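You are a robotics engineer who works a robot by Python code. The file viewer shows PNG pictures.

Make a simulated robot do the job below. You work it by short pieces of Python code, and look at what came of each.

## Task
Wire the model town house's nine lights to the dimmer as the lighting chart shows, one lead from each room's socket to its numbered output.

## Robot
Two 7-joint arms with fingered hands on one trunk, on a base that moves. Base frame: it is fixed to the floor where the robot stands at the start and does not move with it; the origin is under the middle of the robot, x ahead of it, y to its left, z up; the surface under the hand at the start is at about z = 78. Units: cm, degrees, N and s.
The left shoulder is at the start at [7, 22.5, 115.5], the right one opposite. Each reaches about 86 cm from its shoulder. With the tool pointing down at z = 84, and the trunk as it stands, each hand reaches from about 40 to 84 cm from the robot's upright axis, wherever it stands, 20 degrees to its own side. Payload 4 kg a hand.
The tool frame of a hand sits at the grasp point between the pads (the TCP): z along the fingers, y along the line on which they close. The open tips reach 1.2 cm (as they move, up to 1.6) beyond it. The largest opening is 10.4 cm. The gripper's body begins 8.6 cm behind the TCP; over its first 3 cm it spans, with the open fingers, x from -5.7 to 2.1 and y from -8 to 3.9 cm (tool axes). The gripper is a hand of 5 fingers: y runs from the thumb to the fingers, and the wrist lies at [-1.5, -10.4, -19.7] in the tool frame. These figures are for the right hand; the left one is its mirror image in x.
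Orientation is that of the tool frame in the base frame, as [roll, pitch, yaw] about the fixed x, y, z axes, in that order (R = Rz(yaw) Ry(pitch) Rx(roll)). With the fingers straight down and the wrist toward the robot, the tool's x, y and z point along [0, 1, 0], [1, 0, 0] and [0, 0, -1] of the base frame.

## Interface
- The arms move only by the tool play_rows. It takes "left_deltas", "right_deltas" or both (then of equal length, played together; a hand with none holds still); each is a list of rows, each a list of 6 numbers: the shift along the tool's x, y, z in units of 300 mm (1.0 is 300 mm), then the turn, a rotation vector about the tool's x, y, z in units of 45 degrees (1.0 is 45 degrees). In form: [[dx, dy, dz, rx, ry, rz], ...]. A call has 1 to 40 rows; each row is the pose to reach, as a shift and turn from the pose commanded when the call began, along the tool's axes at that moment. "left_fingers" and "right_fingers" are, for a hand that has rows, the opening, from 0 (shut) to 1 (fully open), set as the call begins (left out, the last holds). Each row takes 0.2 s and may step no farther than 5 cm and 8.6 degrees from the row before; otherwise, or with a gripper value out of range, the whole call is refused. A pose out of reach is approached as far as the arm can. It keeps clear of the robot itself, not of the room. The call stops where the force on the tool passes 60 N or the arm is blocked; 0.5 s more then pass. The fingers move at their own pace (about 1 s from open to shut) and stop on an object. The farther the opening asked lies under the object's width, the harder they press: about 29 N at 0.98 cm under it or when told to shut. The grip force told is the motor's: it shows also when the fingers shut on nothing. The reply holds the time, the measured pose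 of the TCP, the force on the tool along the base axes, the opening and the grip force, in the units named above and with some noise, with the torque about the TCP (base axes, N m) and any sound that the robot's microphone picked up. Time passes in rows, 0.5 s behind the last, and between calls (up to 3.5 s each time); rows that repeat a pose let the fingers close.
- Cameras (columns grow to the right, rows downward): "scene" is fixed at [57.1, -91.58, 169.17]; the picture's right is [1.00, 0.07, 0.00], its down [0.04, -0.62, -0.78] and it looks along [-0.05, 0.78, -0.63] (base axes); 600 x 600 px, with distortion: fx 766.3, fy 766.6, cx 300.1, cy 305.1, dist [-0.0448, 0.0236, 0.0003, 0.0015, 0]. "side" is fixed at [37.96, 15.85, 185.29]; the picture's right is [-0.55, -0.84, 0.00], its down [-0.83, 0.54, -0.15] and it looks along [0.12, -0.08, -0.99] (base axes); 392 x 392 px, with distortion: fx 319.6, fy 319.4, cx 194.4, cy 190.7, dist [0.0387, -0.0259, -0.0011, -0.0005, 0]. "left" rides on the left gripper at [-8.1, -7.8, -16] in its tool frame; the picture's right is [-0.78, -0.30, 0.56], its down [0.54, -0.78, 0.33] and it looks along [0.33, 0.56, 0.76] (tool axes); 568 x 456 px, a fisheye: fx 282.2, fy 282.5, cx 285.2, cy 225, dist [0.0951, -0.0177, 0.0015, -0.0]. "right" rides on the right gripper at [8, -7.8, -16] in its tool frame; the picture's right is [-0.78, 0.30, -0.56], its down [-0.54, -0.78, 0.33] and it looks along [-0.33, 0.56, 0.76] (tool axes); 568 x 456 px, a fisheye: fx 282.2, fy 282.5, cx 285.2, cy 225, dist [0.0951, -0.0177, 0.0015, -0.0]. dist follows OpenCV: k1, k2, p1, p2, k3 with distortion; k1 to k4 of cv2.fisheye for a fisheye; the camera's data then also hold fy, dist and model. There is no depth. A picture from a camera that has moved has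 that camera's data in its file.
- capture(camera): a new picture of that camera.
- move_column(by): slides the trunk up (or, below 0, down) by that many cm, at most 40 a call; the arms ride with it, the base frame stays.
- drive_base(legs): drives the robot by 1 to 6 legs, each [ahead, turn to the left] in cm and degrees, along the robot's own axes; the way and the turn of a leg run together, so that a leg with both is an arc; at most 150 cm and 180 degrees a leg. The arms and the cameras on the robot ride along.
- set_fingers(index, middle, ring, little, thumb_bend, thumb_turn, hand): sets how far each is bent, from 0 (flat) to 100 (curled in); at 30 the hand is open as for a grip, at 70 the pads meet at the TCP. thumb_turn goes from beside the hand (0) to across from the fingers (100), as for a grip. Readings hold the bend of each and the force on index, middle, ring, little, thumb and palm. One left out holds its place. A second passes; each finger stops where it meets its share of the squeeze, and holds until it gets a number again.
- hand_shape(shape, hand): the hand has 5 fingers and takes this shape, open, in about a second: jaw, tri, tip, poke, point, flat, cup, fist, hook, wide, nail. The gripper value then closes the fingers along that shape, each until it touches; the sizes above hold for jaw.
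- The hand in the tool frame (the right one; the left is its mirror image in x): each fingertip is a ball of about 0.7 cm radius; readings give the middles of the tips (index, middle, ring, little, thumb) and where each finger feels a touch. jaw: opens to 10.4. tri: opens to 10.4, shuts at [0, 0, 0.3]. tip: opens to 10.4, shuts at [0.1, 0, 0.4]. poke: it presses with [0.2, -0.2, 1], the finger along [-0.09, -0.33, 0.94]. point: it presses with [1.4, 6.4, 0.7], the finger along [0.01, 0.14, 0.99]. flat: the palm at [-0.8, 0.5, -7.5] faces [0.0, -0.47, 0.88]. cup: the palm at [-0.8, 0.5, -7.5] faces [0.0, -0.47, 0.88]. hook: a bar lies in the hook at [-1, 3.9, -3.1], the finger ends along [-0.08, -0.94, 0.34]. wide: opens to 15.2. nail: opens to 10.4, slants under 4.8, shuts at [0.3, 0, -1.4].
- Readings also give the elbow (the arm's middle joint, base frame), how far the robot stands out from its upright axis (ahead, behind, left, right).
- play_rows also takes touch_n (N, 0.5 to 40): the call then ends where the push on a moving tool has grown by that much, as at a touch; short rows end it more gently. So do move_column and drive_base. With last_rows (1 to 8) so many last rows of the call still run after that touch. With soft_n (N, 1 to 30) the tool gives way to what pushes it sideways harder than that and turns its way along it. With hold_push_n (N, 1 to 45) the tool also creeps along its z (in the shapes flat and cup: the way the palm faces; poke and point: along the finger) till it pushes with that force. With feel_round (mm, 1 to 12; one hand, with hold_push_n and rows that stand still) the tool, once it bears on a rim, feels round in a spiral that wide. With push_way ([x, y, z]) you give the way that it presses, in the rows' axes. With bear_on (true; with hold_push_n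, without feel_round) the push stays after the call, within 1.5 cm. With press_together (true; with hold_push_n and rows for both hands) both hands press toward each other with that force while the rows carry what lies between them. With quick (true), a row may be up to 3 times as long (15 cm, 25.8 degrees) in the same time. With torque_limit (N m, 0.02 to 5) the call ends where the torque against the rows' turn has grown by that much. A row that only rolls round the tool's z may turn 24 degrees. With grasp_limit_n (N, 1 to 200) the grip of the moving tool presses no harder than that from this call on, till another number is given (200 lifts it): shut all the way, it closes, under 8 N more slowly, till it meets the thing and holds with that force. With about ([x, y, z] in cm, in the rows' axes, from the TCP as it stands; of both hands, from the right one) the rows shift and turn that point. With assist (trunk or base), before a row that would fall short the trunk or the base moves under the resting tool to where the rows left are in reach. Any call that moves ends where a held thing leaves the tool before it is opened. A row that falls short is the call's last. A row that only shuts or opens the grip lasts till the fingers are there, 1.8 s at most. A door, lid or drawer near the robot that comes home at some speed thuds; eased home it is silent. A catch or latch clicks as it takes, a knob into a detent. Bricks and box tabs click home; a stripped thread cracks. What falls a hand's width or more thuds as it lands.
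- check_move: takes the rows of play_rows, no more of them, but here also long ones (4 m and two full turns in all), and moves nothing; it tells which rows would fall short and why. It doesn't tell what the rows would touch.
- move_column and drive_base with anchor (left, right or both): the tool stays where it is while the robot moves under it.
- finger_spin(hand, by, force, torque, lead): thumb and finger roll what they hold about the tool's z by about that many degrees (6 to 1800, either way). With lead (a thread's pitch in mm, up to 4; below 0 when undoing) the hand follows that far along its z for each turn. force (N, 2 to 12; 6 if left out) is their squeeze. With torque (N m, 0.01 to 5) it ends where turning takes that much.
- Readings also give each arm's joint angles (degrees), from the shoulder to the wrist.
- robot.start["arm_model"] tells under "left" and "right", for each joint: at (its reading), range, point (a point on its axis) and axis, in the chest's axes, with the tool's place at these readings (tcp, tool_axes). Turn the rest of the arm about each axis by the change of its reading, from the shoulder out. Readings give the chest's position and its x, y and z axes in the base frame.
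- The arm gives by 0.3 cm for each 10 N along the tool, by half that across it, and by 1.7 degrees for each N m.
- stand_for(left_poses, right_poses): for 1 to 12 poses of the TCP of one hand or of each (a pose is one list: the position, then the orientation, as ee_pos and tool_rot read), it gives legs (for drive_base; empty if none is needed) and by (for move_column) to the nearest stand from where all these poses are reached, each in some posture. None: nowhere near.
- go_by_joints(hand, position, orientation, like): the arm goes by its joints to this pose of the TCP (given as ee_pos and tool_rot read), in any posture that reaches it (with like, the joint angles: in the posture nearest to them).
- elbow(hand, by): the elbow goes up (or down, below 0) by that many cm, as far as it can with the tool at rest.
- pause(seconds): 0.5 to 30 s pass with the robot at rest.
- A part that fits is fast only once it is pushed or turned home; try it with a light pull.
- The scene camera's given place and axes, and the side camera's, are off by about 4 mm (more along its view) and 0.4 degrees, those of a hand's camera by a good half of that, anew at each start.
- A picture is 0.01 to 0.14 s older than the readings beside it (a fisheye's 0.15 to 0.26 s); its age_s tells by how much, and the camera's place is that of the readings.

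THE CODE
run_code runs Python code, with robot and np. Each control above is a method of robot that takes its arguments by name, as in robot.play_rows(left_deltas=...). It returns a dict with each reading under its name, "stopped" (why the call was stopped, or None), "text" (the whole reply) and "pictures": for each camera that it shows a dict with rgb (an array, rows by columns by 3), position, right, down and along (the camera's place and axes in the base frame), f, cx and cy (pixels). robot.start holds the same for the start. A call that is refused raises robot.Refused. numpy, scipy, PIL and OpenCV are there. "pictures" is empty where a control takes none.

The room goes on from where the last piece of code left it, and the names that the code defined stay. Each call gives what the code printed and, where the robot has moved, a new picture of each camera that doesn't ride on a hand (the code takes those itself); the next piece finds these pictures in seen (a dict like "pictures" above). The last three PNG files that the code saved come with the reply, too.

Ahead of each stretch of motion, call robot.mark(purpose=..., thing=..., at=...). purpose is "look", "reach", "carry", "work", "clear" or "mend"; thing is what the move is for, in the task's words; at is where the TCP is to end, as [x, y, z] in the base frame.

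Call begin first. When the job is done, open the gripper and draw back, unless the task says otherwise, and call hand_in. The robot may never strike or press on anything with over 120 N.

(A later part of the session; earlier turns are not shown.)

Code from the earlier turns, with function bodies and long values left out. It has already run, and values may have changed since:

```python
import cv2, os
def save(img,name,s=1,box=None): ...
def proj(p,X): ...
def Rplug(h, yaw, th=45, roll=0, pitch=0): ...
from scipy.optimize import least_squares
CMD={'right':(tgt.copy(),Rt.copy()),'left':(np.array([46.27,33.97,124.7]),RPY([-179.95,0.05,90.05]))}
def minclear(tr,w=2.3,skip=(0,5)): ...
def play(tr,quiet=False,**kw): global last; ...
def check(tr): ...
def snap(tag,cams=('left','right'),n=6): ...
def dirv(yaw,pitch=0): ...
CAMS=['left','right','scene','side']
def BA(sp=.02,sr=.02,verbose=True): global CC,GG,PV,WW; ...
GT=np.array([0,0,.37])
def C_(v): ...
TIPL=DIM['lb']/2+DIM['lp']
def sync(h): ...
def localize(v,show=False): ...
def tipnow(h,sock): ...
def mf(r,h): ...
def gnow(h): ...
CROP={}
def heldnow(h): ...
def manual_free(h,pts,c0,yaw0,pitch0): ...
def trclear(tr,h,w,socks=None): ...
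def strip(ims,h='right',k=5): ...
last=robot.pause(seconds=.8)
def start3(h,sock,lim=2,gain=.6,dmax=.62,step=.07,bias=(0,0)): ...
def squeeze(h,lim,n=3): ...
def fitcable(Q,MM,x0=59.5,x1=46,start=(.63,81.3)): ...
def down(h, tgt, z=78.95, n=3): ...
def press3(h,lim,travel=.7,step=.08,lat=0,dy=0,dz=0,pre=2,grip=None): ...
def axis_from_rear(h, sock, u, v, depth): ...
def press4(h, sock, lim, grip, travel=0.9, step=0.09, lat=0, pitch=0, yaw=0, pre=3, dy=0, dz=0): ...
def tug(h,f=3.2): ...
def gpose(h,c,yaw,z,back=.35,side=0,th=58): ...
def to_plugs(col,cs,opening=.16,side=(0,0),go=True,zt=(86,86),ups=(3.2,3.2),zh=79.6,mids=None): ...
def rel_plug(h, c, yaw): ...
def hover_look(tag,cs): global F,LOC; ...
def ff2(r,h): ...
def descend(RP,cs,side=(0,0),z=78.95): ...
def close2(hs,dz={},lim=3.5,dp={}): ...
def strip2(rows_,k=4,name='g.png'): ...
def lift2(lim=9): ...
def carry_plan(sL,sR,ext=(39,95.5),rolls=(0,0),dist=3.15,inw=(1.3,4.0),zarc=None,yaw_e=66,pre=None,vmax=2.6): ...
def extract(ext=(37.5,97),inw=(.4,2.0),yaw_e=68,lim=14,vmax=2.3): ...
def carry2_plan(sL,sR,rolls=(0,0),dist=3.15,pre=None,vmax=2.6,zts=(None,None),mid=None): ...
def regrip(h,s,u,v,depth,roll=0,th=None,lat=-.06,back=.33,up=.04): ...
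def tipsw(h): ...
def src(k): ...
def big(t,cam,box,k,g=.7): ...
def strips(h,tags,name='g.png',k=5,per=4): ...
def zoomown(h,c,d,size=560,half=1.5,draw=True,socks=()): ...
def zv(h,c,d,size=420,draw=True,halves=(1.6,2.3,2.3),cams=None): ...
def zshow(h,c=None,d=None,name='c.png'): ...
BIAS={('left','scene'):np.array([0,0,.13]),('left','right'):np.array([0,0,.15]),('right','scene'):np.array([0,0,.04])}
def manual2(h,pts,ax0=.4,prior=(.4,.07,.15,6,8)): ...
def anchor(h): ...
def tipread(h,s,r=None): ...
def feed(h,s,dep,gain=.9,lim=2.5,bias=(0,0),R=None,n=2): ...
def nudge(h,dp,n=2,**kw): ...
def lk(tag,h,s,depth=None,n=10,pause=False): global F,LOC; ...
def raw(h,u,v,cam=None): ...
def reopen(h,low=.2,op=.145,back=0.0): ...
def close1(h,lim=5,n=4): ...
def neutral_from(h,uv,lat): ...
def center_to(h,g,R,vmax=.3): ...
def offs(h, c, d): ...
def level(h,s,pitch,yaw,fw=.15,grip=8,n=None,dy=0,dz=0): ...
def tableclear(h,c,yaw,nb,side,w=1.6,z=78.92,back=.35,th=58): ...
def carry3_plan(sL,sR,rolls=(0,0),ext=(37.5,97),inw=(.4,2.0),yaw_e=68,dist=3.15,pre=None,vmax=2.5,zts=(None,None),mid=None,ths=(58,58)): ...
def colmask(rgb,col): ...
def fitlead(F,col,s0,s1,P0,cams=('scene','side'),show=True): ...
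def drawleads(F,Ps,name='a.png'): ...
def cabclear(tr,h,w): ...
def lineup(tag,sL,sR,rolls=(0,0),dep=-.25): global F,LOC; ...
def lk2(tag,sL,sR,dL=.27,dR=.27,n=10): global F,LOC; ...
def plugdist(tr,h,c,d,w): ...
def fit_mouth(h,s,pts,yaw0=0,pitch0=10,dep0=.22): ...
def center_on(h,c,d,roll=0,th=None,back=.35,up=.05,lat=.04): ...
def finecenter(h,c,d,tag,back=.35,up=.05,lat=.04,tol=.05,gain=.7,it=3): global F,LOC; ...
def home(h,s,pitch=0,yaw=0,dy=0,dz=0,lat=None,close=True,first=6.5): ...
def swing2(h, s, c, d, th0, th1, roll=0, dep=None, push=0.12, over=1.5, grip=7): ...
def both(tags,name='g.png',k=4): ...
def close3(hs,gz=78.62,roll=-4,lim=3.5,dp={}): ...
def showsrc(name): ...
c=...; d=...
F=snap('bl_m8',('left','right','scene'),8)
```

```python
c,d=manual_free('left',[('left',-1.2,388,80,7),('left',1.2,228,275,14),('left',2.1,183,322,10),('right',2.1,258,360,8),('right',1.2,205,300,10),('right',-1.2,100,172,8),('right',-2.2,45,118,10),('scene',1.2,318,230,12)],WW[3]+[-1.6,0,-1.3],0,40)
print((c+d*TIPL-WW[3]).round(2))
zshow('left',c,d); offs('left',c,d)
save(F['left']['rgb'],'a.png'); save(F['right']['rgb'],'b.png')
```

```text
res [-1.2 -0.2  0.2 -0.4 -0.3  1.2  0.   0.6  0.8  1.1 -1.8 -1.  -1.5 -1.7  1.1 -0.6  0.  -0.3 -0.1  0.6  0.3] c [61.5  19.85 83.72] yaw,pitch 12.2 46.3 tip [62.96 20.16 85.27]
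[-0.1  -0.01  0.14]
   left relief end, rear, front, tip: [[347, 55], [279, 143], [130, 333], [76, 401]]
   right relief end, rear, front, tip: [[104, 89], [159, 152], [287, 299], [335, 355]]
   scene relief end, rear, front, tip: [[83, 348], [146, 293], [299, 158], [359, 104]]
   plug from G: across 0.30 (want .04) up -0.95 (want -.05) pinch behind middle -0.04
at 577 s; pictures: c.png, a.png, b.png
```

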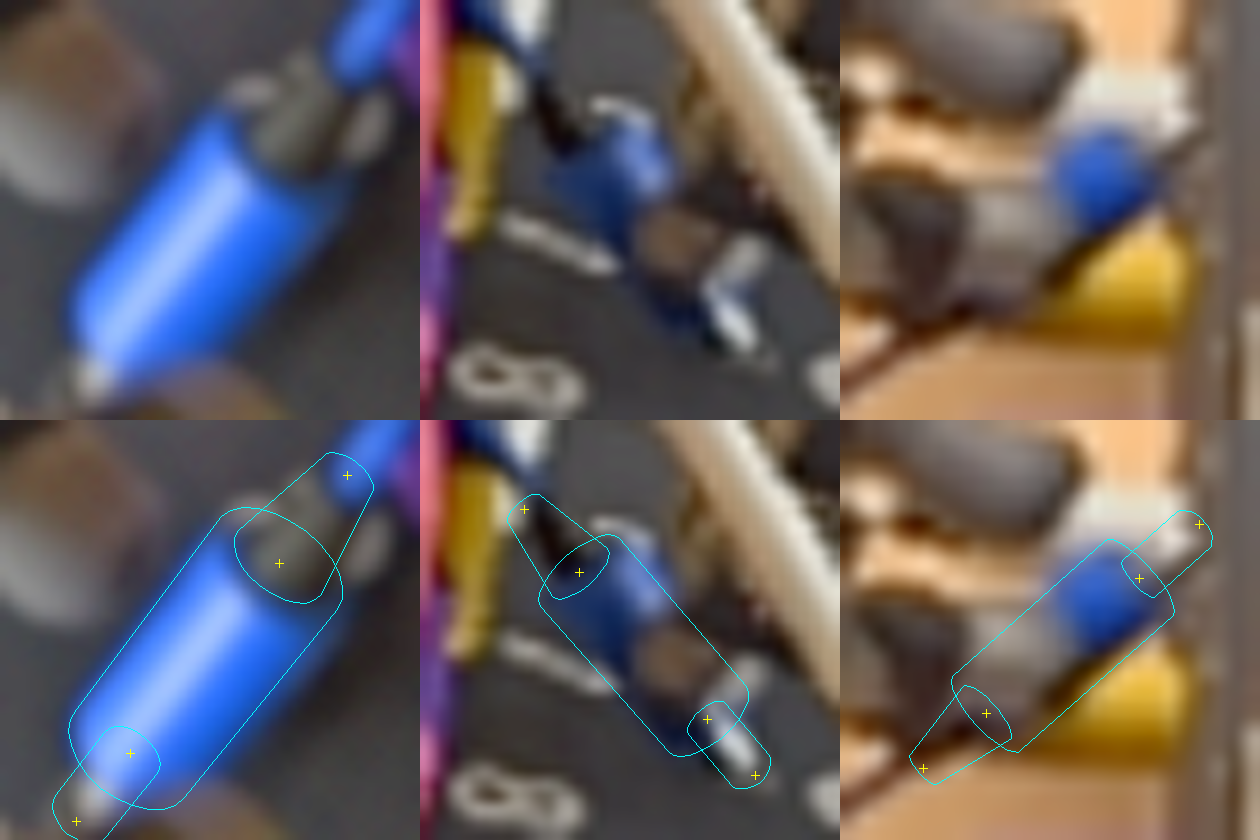

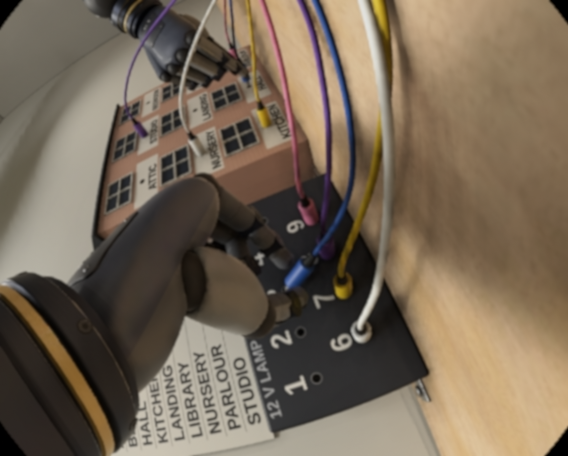

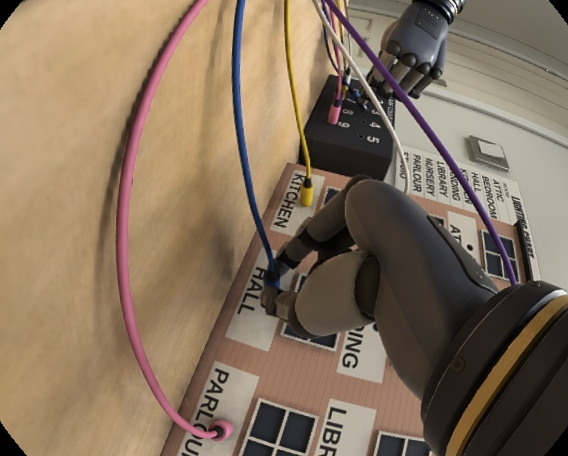

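```python
for n in ['center_to','trclear','minclear','handballs','plugclear','tableclear','press2']: showsrc(n)
def fit_free(h,pts,c0,yaw0,pitch0):
    def par(x): return c0+x[:3],dirv(yaw0+x[3],pitch0+x[4])
    def f(x):
        c,d=par(x); e=[]
        for cam,s,u,v,sg in pts:
            qq,u0,v0,k=CROP[h,cam]; e+=list((((proj(qq,c+d*s+BIAS.get((h,cam),0))-[u0,v0]+.5)*k-.5)-[u,v])/sg)
        return np.r_[e,x/np.array([1,1,1,20,20])]
    s=least_squares(f,np.zeros(5)); c,d=par(s.x); print('res',s.fun.round(1),'c',c.round(2),'yaw,pitch',round(yaw0+s.x[3],1),round(pitch0+s.x[4],1),'tip',(c+d*TIPL).round(2)); return c,d
c,d=fit_free('left',[('left',-1.2,292,143,6),('left',-2.2,347,62,10),('left',1.2,140,325,10),('left',1.9,95,378,12),('right',2.1,335,355,8),('right',1.2,280,300,10),('right',-1.2,160,152,8),('right',-2.1,118,92,10),('scene',1.2,300,170,10),('scene',2.0,358,138,10)],c,12,44)
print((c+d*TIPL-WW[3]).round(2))
zshow('left',c,d); offs('left',c,d)
```

```text
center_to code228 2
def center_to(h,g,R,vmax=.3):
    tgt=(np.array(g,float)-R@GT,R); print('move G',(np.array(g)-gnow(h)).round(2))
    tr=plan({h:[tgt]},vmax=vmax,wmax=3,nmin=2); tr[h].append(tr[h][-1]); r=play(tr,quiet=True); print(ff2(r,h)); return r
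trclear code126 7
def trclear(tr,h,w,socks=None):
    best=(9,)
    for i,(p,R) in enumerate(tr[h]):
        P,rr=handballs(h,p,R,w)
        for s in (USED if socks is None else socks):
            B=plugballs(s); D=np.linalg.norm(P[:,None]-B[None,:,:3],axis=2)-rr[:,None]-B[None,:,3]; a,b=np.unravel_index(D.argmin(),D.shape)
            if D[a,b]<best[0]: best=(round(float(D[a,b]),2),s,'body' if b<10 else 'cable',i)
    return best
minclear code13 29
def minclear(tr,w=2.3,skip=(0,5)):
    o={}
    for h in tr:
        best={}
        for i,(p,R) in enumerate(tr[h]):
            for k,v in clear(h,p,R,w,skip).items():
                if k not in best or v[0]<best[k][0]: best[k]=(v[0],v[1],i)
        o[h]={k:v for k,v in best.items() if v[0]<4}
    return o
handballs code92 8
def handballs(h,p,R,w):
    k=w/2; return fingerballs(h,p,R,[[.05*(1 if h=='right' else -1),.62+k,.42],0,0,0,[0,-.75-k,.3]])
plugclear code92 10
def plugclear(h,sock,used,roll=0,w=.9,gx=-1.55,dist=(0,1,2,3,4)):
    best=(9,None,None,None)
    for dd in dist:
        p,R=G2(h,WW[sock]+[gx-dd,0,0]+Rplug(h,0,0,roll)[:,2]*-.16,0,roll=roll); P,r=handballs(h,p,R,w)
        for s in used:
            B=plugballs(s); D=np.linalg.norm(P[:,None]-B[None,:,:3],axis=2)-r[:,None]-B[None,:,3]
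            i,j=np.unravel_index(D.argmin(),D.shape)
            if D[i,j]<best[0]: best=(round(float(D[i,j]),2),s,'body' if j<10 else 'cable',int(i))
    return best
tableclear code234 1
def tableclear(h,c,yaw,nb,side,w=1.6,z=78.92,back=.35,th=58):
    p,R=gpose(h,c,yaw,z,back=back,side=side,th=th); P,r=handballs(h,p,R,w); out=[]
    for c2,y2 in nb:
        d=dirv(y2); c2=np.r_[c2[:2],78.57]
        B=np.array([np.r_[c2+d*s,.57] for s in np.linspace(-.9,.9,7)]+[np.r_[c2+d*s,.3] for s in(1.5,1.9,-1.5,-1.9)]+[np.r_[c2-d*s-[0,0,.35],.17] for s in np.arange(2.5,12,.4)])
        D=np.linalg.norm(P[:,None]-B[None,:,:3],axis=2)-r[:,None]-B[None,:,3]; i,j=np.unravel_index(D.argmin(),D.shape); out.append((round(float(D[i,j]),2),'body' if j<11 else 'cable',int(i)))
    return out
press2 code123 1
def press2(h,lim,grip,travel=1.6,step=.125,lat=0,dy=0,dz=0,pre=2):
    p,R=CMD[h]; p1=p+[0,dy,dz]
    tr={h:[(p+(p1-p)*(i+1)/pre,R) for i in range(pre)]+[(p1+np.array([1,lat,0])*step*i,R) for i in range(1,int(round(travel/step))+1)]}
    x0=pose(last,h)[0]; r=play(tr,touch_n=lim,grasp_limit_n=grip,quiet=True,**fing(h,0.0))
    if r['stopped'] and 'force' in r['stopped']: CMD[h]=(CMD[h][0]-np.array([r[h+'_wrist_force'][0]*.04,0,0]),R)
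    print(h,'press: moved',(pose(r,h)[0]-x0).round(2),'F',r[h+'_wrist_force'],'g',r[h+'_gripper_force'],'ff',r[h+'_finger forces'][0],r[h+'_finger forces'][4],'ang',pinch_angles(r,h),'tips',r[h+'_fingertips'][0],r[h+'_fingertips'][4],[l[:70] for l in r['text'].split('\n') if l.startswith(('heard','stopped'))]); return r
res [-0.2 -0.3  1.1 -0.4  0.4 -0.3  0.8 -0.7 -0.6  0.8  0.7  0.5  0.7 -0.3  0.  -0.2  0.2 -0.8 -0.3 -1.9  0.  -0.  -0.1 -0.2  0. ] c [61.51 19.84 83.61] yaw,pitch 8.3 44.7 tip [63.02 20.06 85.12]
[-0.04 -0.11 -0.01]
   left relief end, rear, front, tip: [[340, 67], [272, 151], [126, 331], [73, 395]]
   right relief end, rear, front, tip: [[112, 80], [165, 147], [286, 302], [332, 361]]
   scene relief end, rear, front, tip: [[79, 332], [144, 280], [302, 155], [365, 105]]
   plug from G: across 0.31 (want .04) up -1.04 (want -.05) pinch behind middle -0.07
at 577 s; pictures: c.png
```

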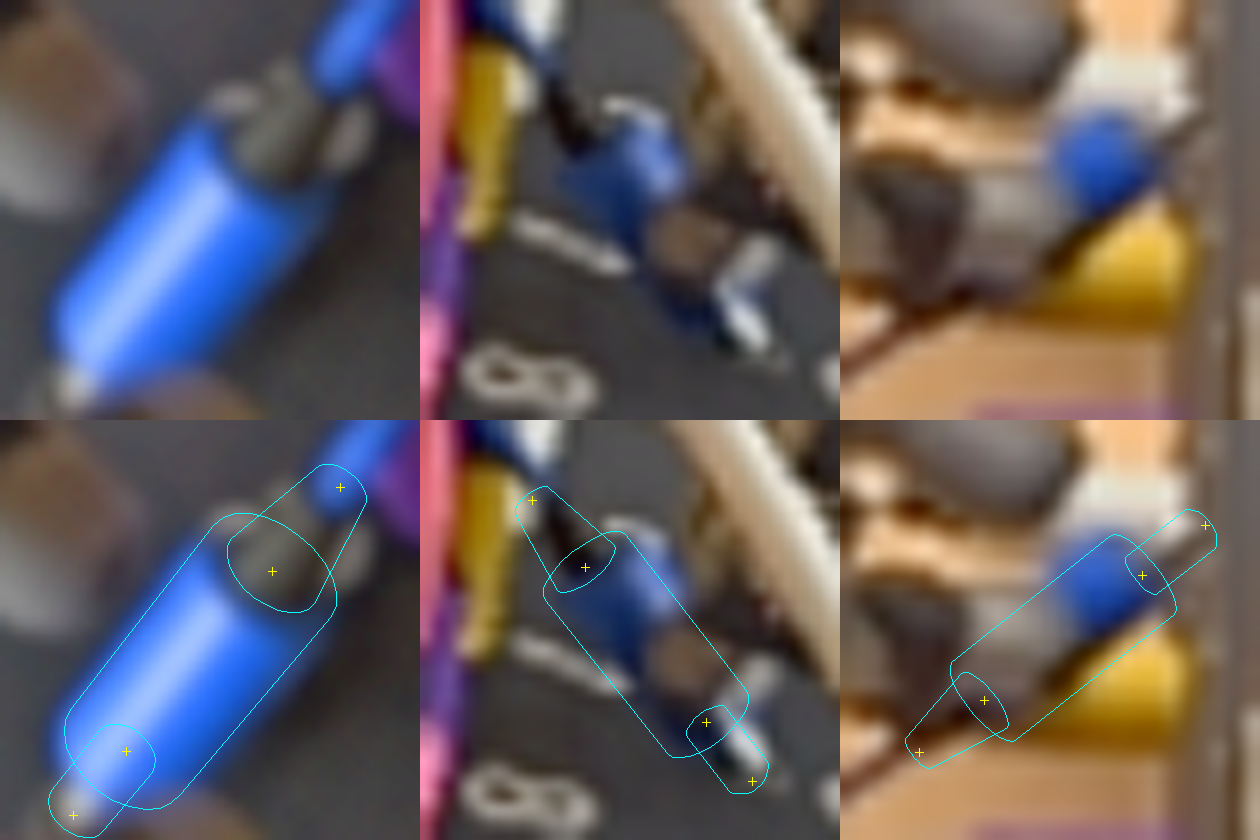

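```python
showsrc('clear'); showsrc('Rplug')
for th in (62,66,69,72,76,80):
    R=Rplug('left',6,th,0); g=c-d*.2; p=g-R@GT; tr={'left':[(p,R)]}
    print(th,minclear(tr,2.0),trclear(tr,'left',2.0),check(tr)[:40])
for th in (40,45,50,54,58):
  for gx in (-2.2,-1.5):
    R=Rplug('left',0,th,0); g=WW[3]+[gx,0,0]; p=g-R@GT; tr={'left':[(p,R)]}
    print(th,gx,minclear(tr,1.0),check(tr)[:40])
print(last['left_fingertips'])
```

```text
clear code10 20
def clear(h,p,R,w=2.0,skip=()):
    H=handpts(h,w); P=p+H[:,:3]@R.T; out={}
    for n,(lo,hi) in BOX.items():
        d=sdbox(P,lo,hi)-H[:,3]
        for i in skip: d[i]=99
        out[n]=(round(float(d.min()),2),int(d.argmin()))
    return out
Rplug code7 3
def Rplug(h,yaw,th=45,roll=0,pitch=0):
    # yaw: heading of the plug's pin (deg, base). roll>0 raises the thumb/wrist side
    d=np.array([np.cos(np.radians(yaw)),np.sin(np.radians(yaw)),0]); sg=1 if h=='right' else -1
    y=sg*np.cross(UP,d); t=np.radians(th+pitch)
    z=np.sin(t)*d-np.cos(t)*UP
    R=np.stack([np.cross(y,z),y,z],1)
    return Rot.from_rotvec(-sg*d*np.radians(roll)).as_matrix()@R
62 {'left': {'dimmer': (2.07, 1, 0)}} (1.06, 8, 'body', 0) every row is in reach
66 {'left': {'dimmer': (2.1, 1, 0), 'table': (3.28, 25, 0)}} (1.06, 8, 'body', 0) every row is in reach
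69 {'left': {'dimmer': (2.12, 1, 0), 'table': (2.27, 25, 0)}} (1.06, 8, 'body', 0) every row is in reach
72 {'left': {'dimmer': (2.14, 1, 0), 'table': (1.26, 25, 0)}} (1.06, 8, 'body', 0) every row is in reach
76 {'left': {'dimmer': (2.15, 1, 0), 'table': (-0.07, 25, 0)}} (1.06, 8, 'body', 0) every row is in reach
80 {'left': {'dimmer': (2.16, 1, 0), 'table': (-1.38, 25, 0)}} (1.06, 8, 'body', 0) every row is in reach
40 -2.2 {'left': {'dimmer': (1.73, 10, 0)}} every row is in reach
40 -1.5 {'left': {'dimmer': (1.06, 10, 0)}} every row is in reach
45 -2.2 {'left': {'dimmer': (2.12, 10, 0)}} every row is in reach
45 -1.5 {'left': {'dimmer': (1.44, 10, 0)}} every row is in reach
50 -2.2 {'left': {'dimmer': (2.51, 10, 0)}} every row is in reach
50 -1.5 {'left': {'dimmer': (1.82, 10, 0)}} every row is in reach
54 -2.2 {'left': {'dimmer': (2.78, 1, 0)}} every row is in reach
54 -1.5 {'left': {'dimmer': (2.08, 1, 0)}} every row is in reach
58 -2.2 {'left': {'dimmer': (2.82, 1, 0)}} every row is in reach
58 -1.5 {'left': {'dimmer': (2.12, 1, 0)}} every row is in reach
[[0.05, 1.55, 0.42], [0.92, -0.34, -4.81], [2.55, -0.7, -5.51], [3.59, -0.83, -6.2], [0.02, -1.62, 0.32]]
at 577 s; pictures: scene, side
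```

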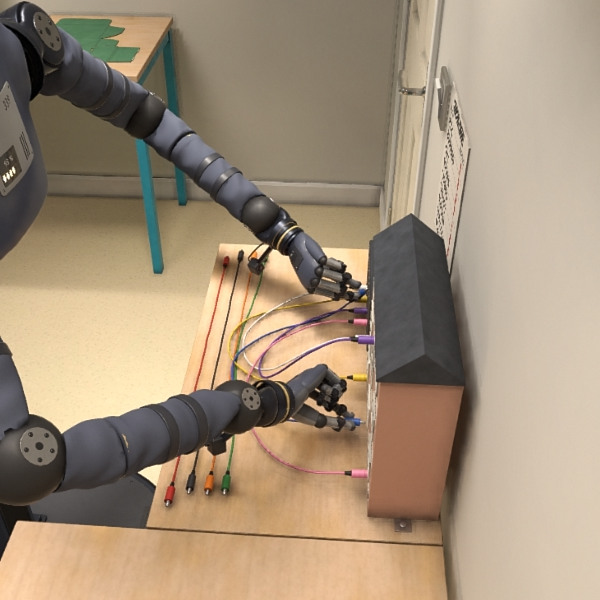

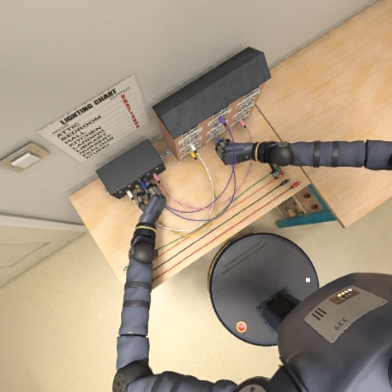

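```python
sync('left'); h='left'
R=Rplug(h,5,68,0); u=np.cross(d,R[:,1]); u*=np.sign(u[2]); g=c-d*.25+u*.05-R[:,1]*.04
g0=gnow(h); print(g0,g)
robot.mark(purpose='mend',thing='re-grip the leaning blue plug at output 3',at=list(g-R@GT))
tr={h:[(np.r_[g0[0]+(g[0]-g0[0])*a,g0[1]+(g[1]-g0[1])*b,g0[2]+(g[2]-g0[2])*a]-R@GT,R) for a,b in((0,.5),(.15,.9),(.45,1),(.75,1),(1,1),(1,1))]}
r=play(tr,quiet=True,left_fingers=.185); print(ff2(r,h),r['left_gripper_width'])
F=snap('bl_m9',('left','right','scene'),8); LOC={k:localize(F[k]) for k in('left','right')}
zshow('left',c,d); offs('left',c,d)
```

```text
[60.79752696 20.14622521 84.37356241] [61.29762944 19.84608095 83.46698115]
(0.0, 0.1) 1.76
   left relief end, rear, front, tip: [[351, 71], [280, 149], [127, 316], [73, 375]]
   right relief end, rear, front, tip: [[110, 80], [163, 147], [285, 302], [331, 361]]
   scene relief end, rear, front, tip: [[79, 332], [144, 280], [302, 155], [365, 105]]
   plug from G: across 0.08 (want .04) up -0.29 (want -.05) pinch behind middle 0.10
at 578 s; pictures: scene, side, c.png
```

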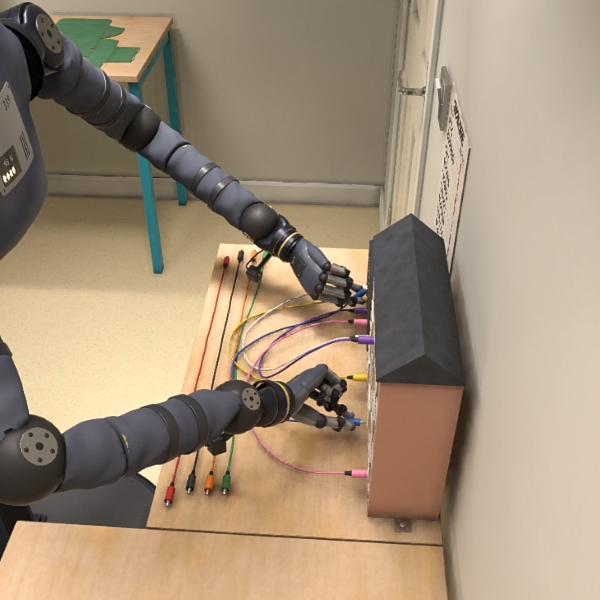

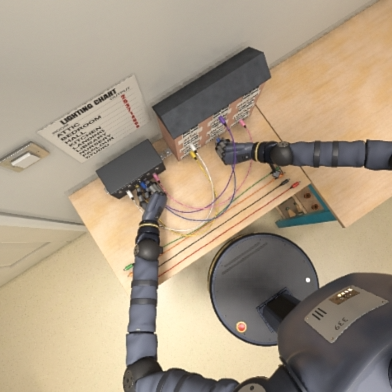

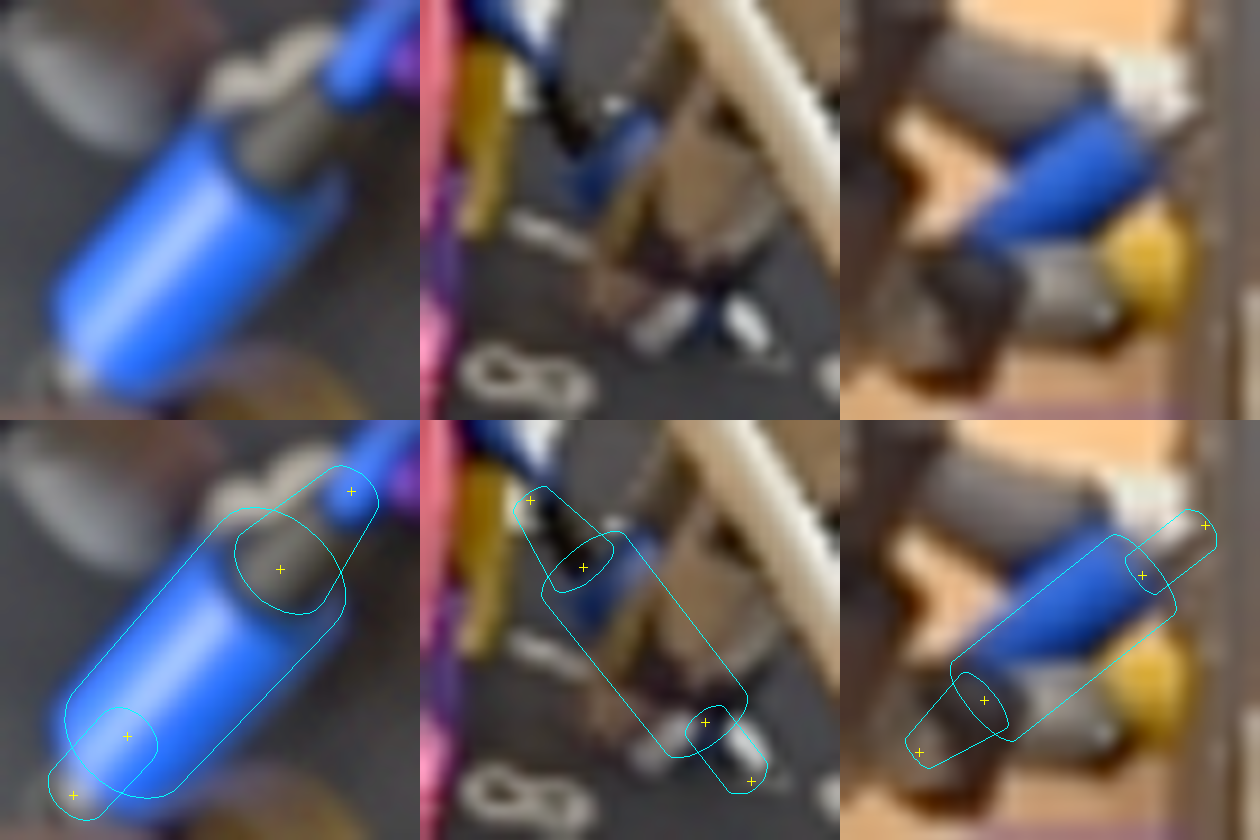

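```python
c,d=fit_free('left',[('left',-1.2,285,152,6),('left',-2.2,352,72,10),('left',1.2,130,325,9),('left',1.9,78,372,12),('right',2.1,337,352,8),('right',-1.2,168,150,8),('right',-2.1,122,88,10),('scene',1.2,295,143,7),('scene',0,218,200,7),('scene',2.0,355,118,12)],c,8,44)
print((c+d*TIPL-WW[3]).round(2))
finecenter('left',c,d,'bl_m10',back=.25)
F=snap('bl_m11',('left','right','scene'),8); LOC={k:localize(F[k]) for k in('left','right')}
zshow('left',c,d); offs('left',c,d)
```

```text
res [ 0.  -0.1  0.5 -0.1  0.  -0.3  0.9 -0.4  0.7  0.2  0.9 -0.5  0.4 -0.1  0.5 -0.1  0.3  1.  -0.4 -1.6 -0.   0.1 -0.   0.1  0.1] c [61.48 19.89 83.59] yaw,pitch 9.6 45.3 tip [62.97 20.14 85.11]
[-0.09 -0.03 -0.01]
   error along -0.18 across -0.01 up -0.24
   error along -0.10 across -0.01 up 0.08
   error along -0.09 across -0.01 up 0.10
   error along 0.08 across 0.01 up 0.10
   left relief end, rear, front, tip: [[347, 71], [277, 150], [125, 319], [71, 379]]
   right relief end, rear, front, tip: [[109, 77], [163, 143], [286, 295], [333, 353]]
   scene relief end, rear, front, tip: [[78, 350], [142, 296], [298, 168], [360, 116]]
   plug from G: across 0.05 (want .04) up 0.05 (want -.05) pinch behind middle 0.33
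at 580 s; pictures: scene, side, c.png
```

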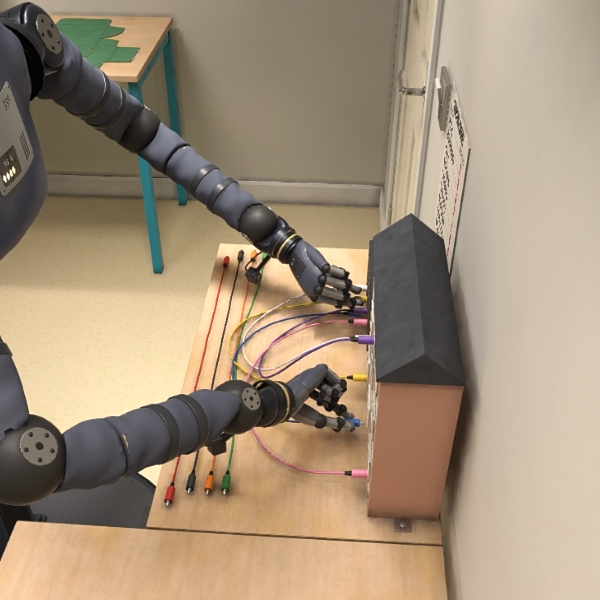

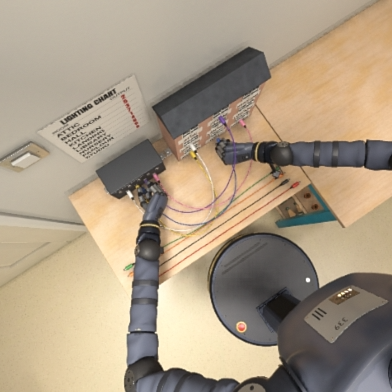

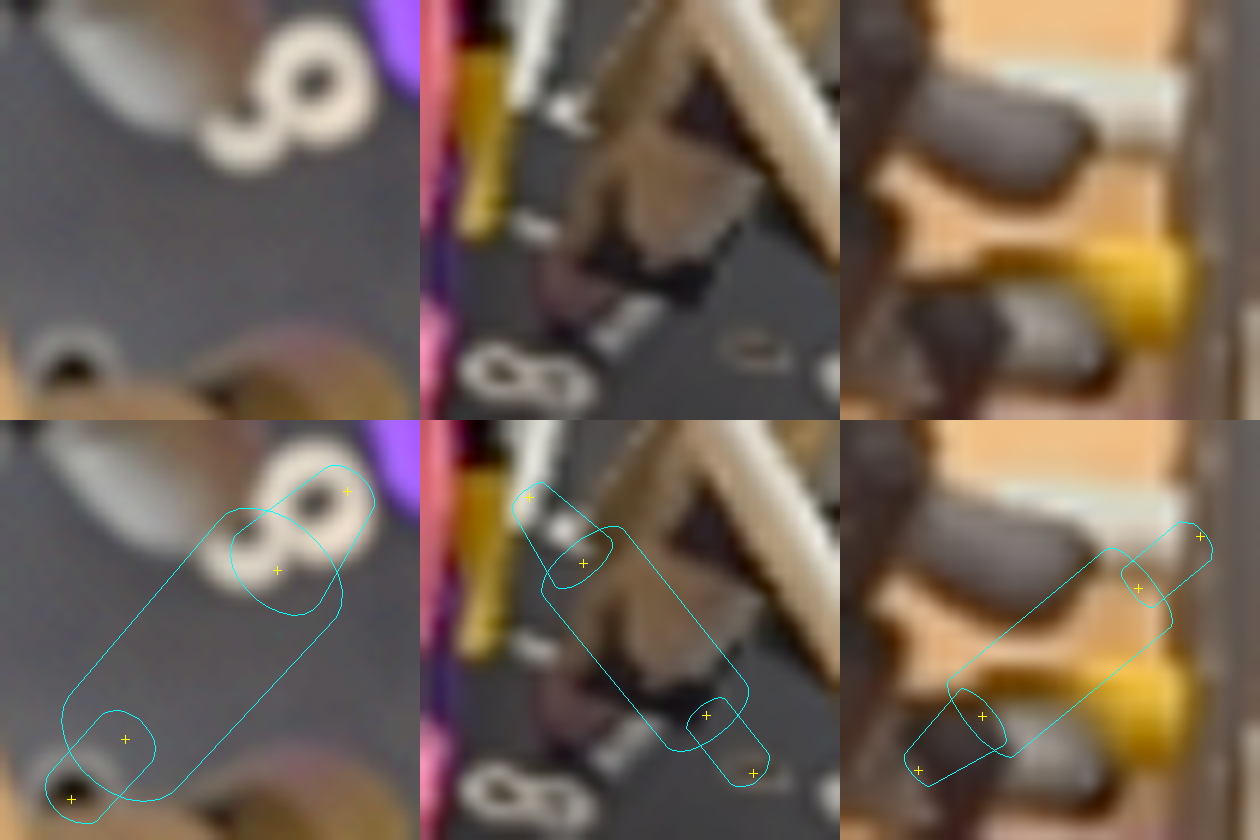

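```python
F=snap('bl_m12',CAMS,10); LOC={k:localize(F[k]) for k in('left','right')}
def big(q,c,half,size=600,gam=.7):
    uv=proj(q,np.array(c,float)); m=int(np.linalg.norm(proj(q,np.array(c,float)+np.array(q['right'])*half)-uv))+1
    I=cv2.copyMakeBorder(q['rgb'],300,300,300,300,cv2.BORDER_CONSTANT); u0,v0=int(uv[0])-m,int(uv[1])-m
    I=I[v0+300:v0+300+2*m,u0+300:u0+300+2*m].astype(float); I=np.clip((I/np.percentile(I,99))**gam*240,0,255).astype(np.uint8)
    return cv2.resize(I,(size,size),interpolation=cv2.INTER_CUBIC)
cc=[60.5,19.5,80]
save(np.vstack([np.hstack([big(LOC['left'][0],cc,6),big(LOC['right'][0],cc,6)]),np.hstack([big(C_(F['scene']),cc,7),big(C_(F['side']),cc,8)])]),'a.png')
print(last['text'][-600:])
```

```text
0.1, 5.6, 0.0]
right_fingertips: [[0.22, 0.79, 0.5], [-0.83, -0.24, -5.54], [-2.46, -0.54, -6.36], [-3.74, -0.6, -6.92], [-0.11, -1.32, 0.27]]
right_touch: [[0.16, 0.46, 0.51], -, -, -, [0.14, -0.74, 0.48]]
right_joint angles: [39.9, 36.6, -76.9, 84.4, 1.7, -9.2, -15.1]
right_elbow: [25.19, -40.74, 106.44]
left joints allow a turn about the tool's z of: [230.0, -130.0]
trunk travel left (down, up): [-76.9, 17.1]
robot x, y, heading: [-0.21, 0.0, 0.1]
stands out: [62.6, 27.0, 51.3, 48.1]
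chest position: [0.08, -0.03, 127.4]
chest axes: [[1.0, 0.0, -0.0002], [0.0, 1.0, 0.0], [0.0002, 0.0, 1.0]]
at 580 s; pictures: a.png
```

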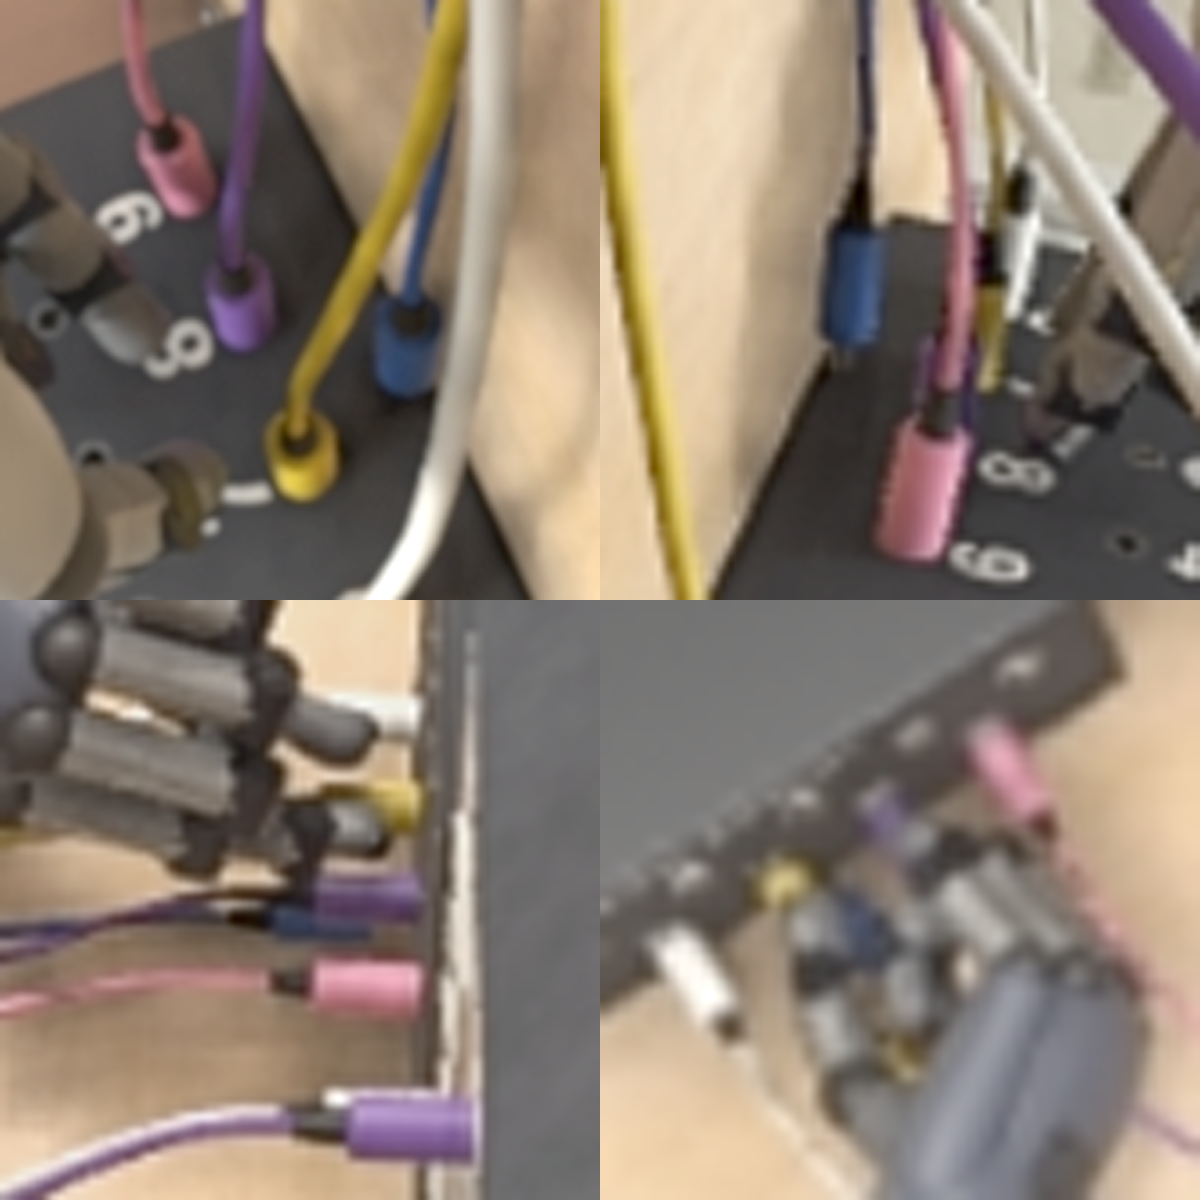

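```python
print(tipnow('right','HALL'),LOC['right'][1],CMD['right'][0],ff2(last,'right'))
robot.mark(purpose='work',thing='start the blue plug into the hall socket',at=list(CMD['right'][0]+[.6,0,0]))
start3('right','HALL',lim=3.0,gain=.85,dmax=.64,step=.08)
lk('bl_r1','right','HALL',.27)
```

```text
[-0.31  0.02 -0.03] [59.83949107 -9.09711348 81.74447066] [59.90150014 -9.09445138 81.76600035] (5.7, 5.6)
right start: row depth 0.56 depth by reading 0.39 moved [ 0.7  -0.09  0.12] F [-0.1, -0.3, 0.9] ff 9.4 9.6 tips [0.27, 0.88, 0.5] [-0.09, -1.25, 0.33]  the force on the tool changed by as much as 
right rigid tip [0.29 0.02 0.03] tool [60.44 -9.1  81.8 ] reading [60.49, -9.16, 81.81] cmd [60.64 -9.11 81.79]
   right relief end, rear, front, tip: [[211, 105], [213, 166], [218, 290], [220, 333]]
   left relief end, rear, front, tip: [[149, 57], [180, 134], [250, 311], [276, 377]]
   scene relief end, rear, front, tip: [[20, 219], [111, 224], [328, 235], [415, 239]]
at 582 s; pictures: scene, side, c.png
```

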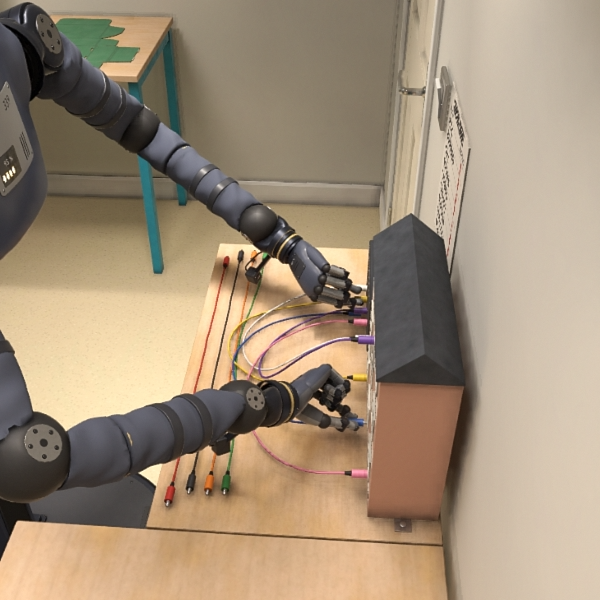

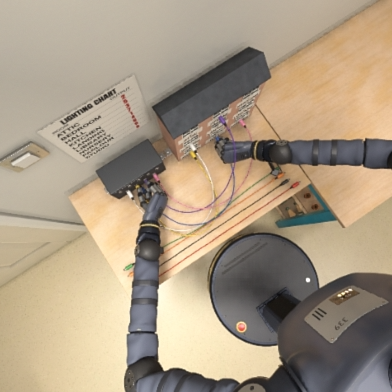

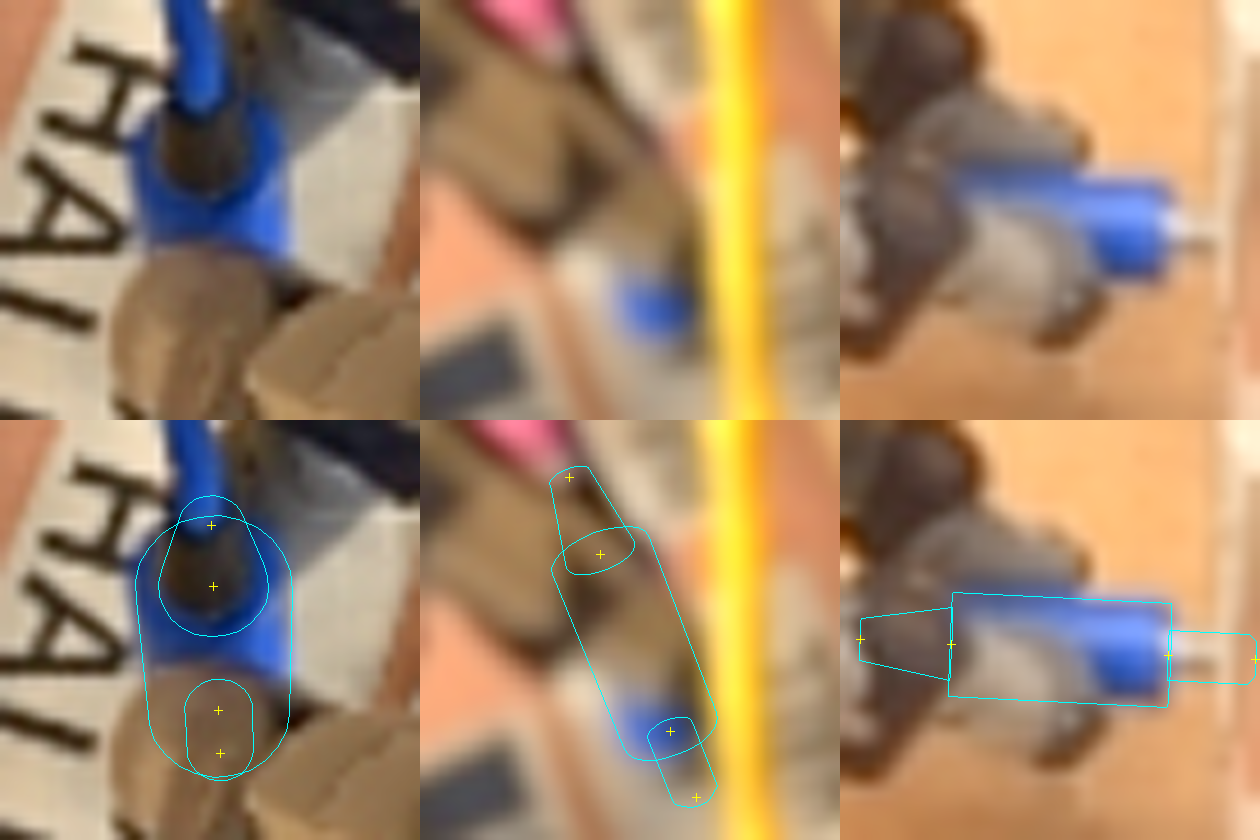

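```python
offs('right',*heldnow('right'))
r=nudge('right',[.15,-.03,0],n=2)
if mf(r,'right')[0]>-2.2: r=nudge('right',[.12,0,0],n=2)
reopen('right',low=.33)
lk('bl_r2','right','HALL',.27)
```

```text
plug from G: across -0.26 (want .04) up -0.23 (want -.05) pinch behind middle 0.41
right nudge [0.15, -0.03, 0] F [-3.6, 0.25, 0.0] ff (10.1, 9.9) None []
right open 1.57 (0.1, 0.0)
right rigid tip [ 0.6  -0.07 -0.32] tool [60.75 -9.18 81.45] reading [60.71, -9.27, 81.34] cmd [60.79 -9.14 81.46]
   right relief end, rear, front, tip: [[217, 112], [217, 171], [217, 294], [217, 336]]
   left relief end, rear, front, tip: [[160, 56], [191, 133], [260, 310], [287, 376]]
   scene relief end, rear, front, tip: [[20, 219], [111, 224], [328, 235], [415, 239]]
at 586 s; pictures: scene, side, c.png
```

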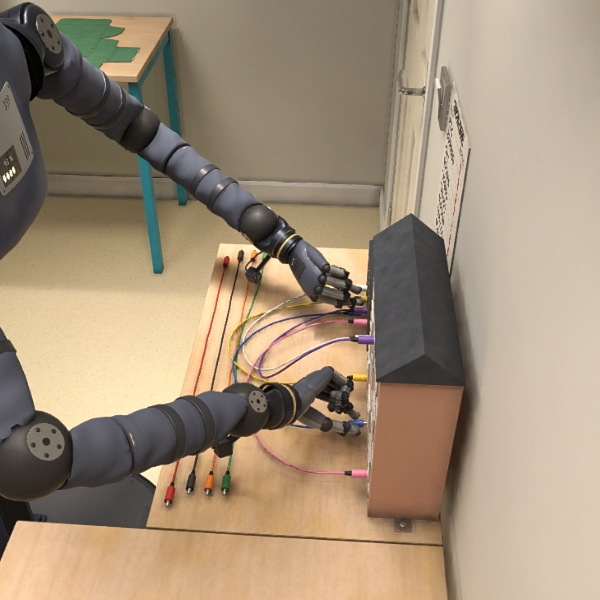

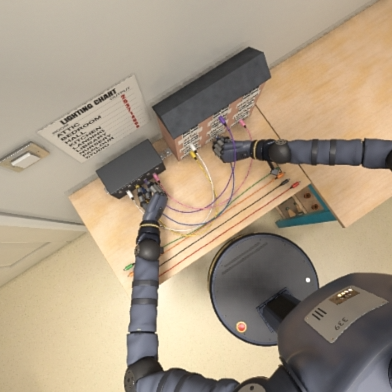

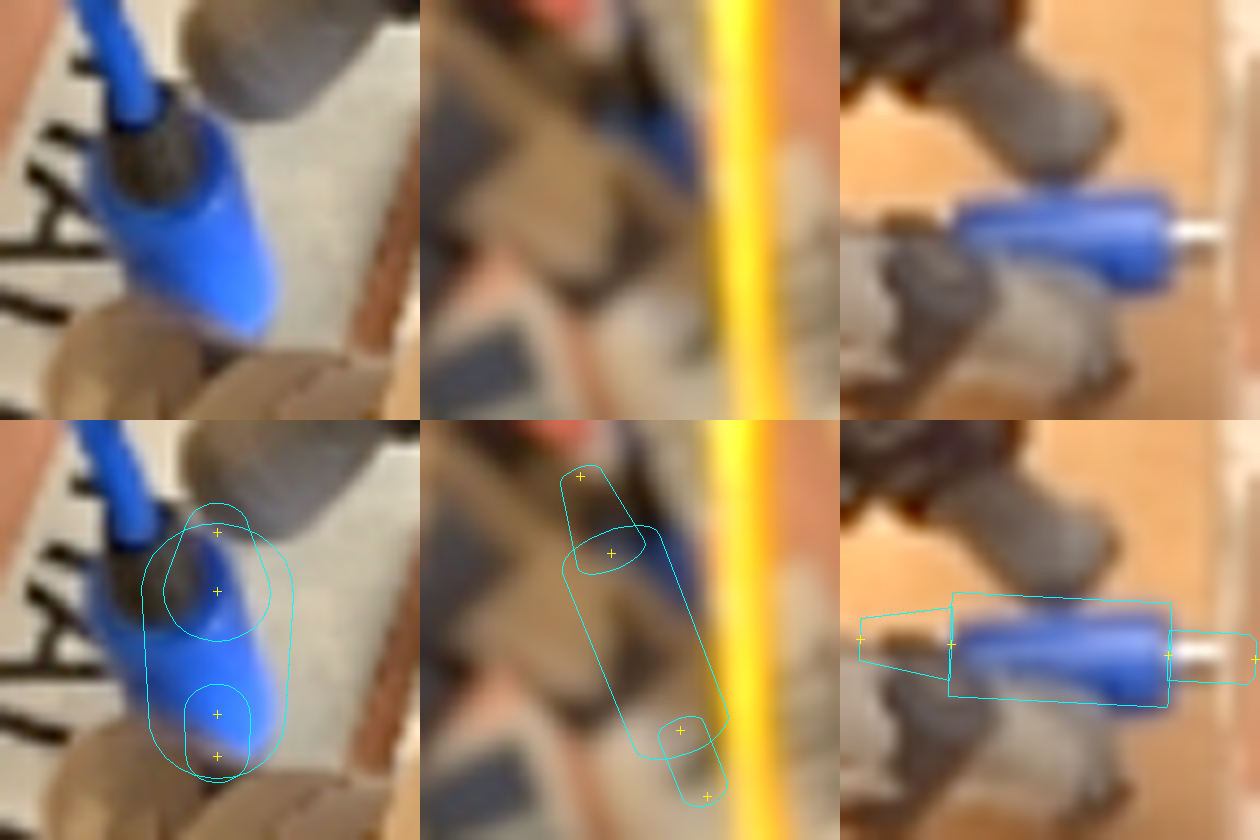

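```python
c,d=fit_mouth('right','HALL',[('right',-1.2,158,158,4),('right',-2.2,135,98,10),('scene',1.2,332,242,5),('scene',-1.1,122,250,10)],0,8,.27)
yw,pt_=np.degrees([np.arctan2(d[1],d[0]),np.arcsin(d[2])]); print(yw,pt_)
if abs(yw)<10 and 2<pt_<14:
    robot.mark(purpose='reach',thing='the blue plug in the mouth of the hall socket',at=list(c))
    center_on('right',c,d,0,min(62,58+pt_))
    F['right']=snap('bl_r3',('right',),8)['right']; LOC['right']=localize(F['right'])
    finecenter('right',c,d,'bl_r4',it=2)
    F=snap('bl_r5',('left','right','scene'),8); LOC={k:localize(F[k]) for k in('left','right')}
zshow('right',c,d); offs('right',c,d)
```

```text
res [-0.1  0.2  0.1 -0.4 -0.3 -0.4  0.1  0.1  0.   0.   0.3 -0.1 -0.2] c [61.18 -9.37 81.04] yaw,pitch 0.2 8.3 depth 0.29 rear-axis [-0.02 -0.46]
0.24178188116613053 8.280243328112263
move G [-0.23 -0.23 -0.2 ]
(0.0, 0.0)
   error along 0.07 across -0.03 up -0.02
   right relief end, rear, front, tip: [[204, 107], [209, 169], [222, 298], [226, 342]]
   left relief end, rear, front, tip: [[179, 40], [196, 121], [236, 308], [251, 378]]
   scene relief end, rear, front, tip: [[23, 231], [114, 226], [330, 215], [417, 210]]
   plug from G: across 0.01 (want .04) up -0.07 (want -.05) pinch behind middle 0.42
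at 587 s; pictures: scene, side, c.png
```

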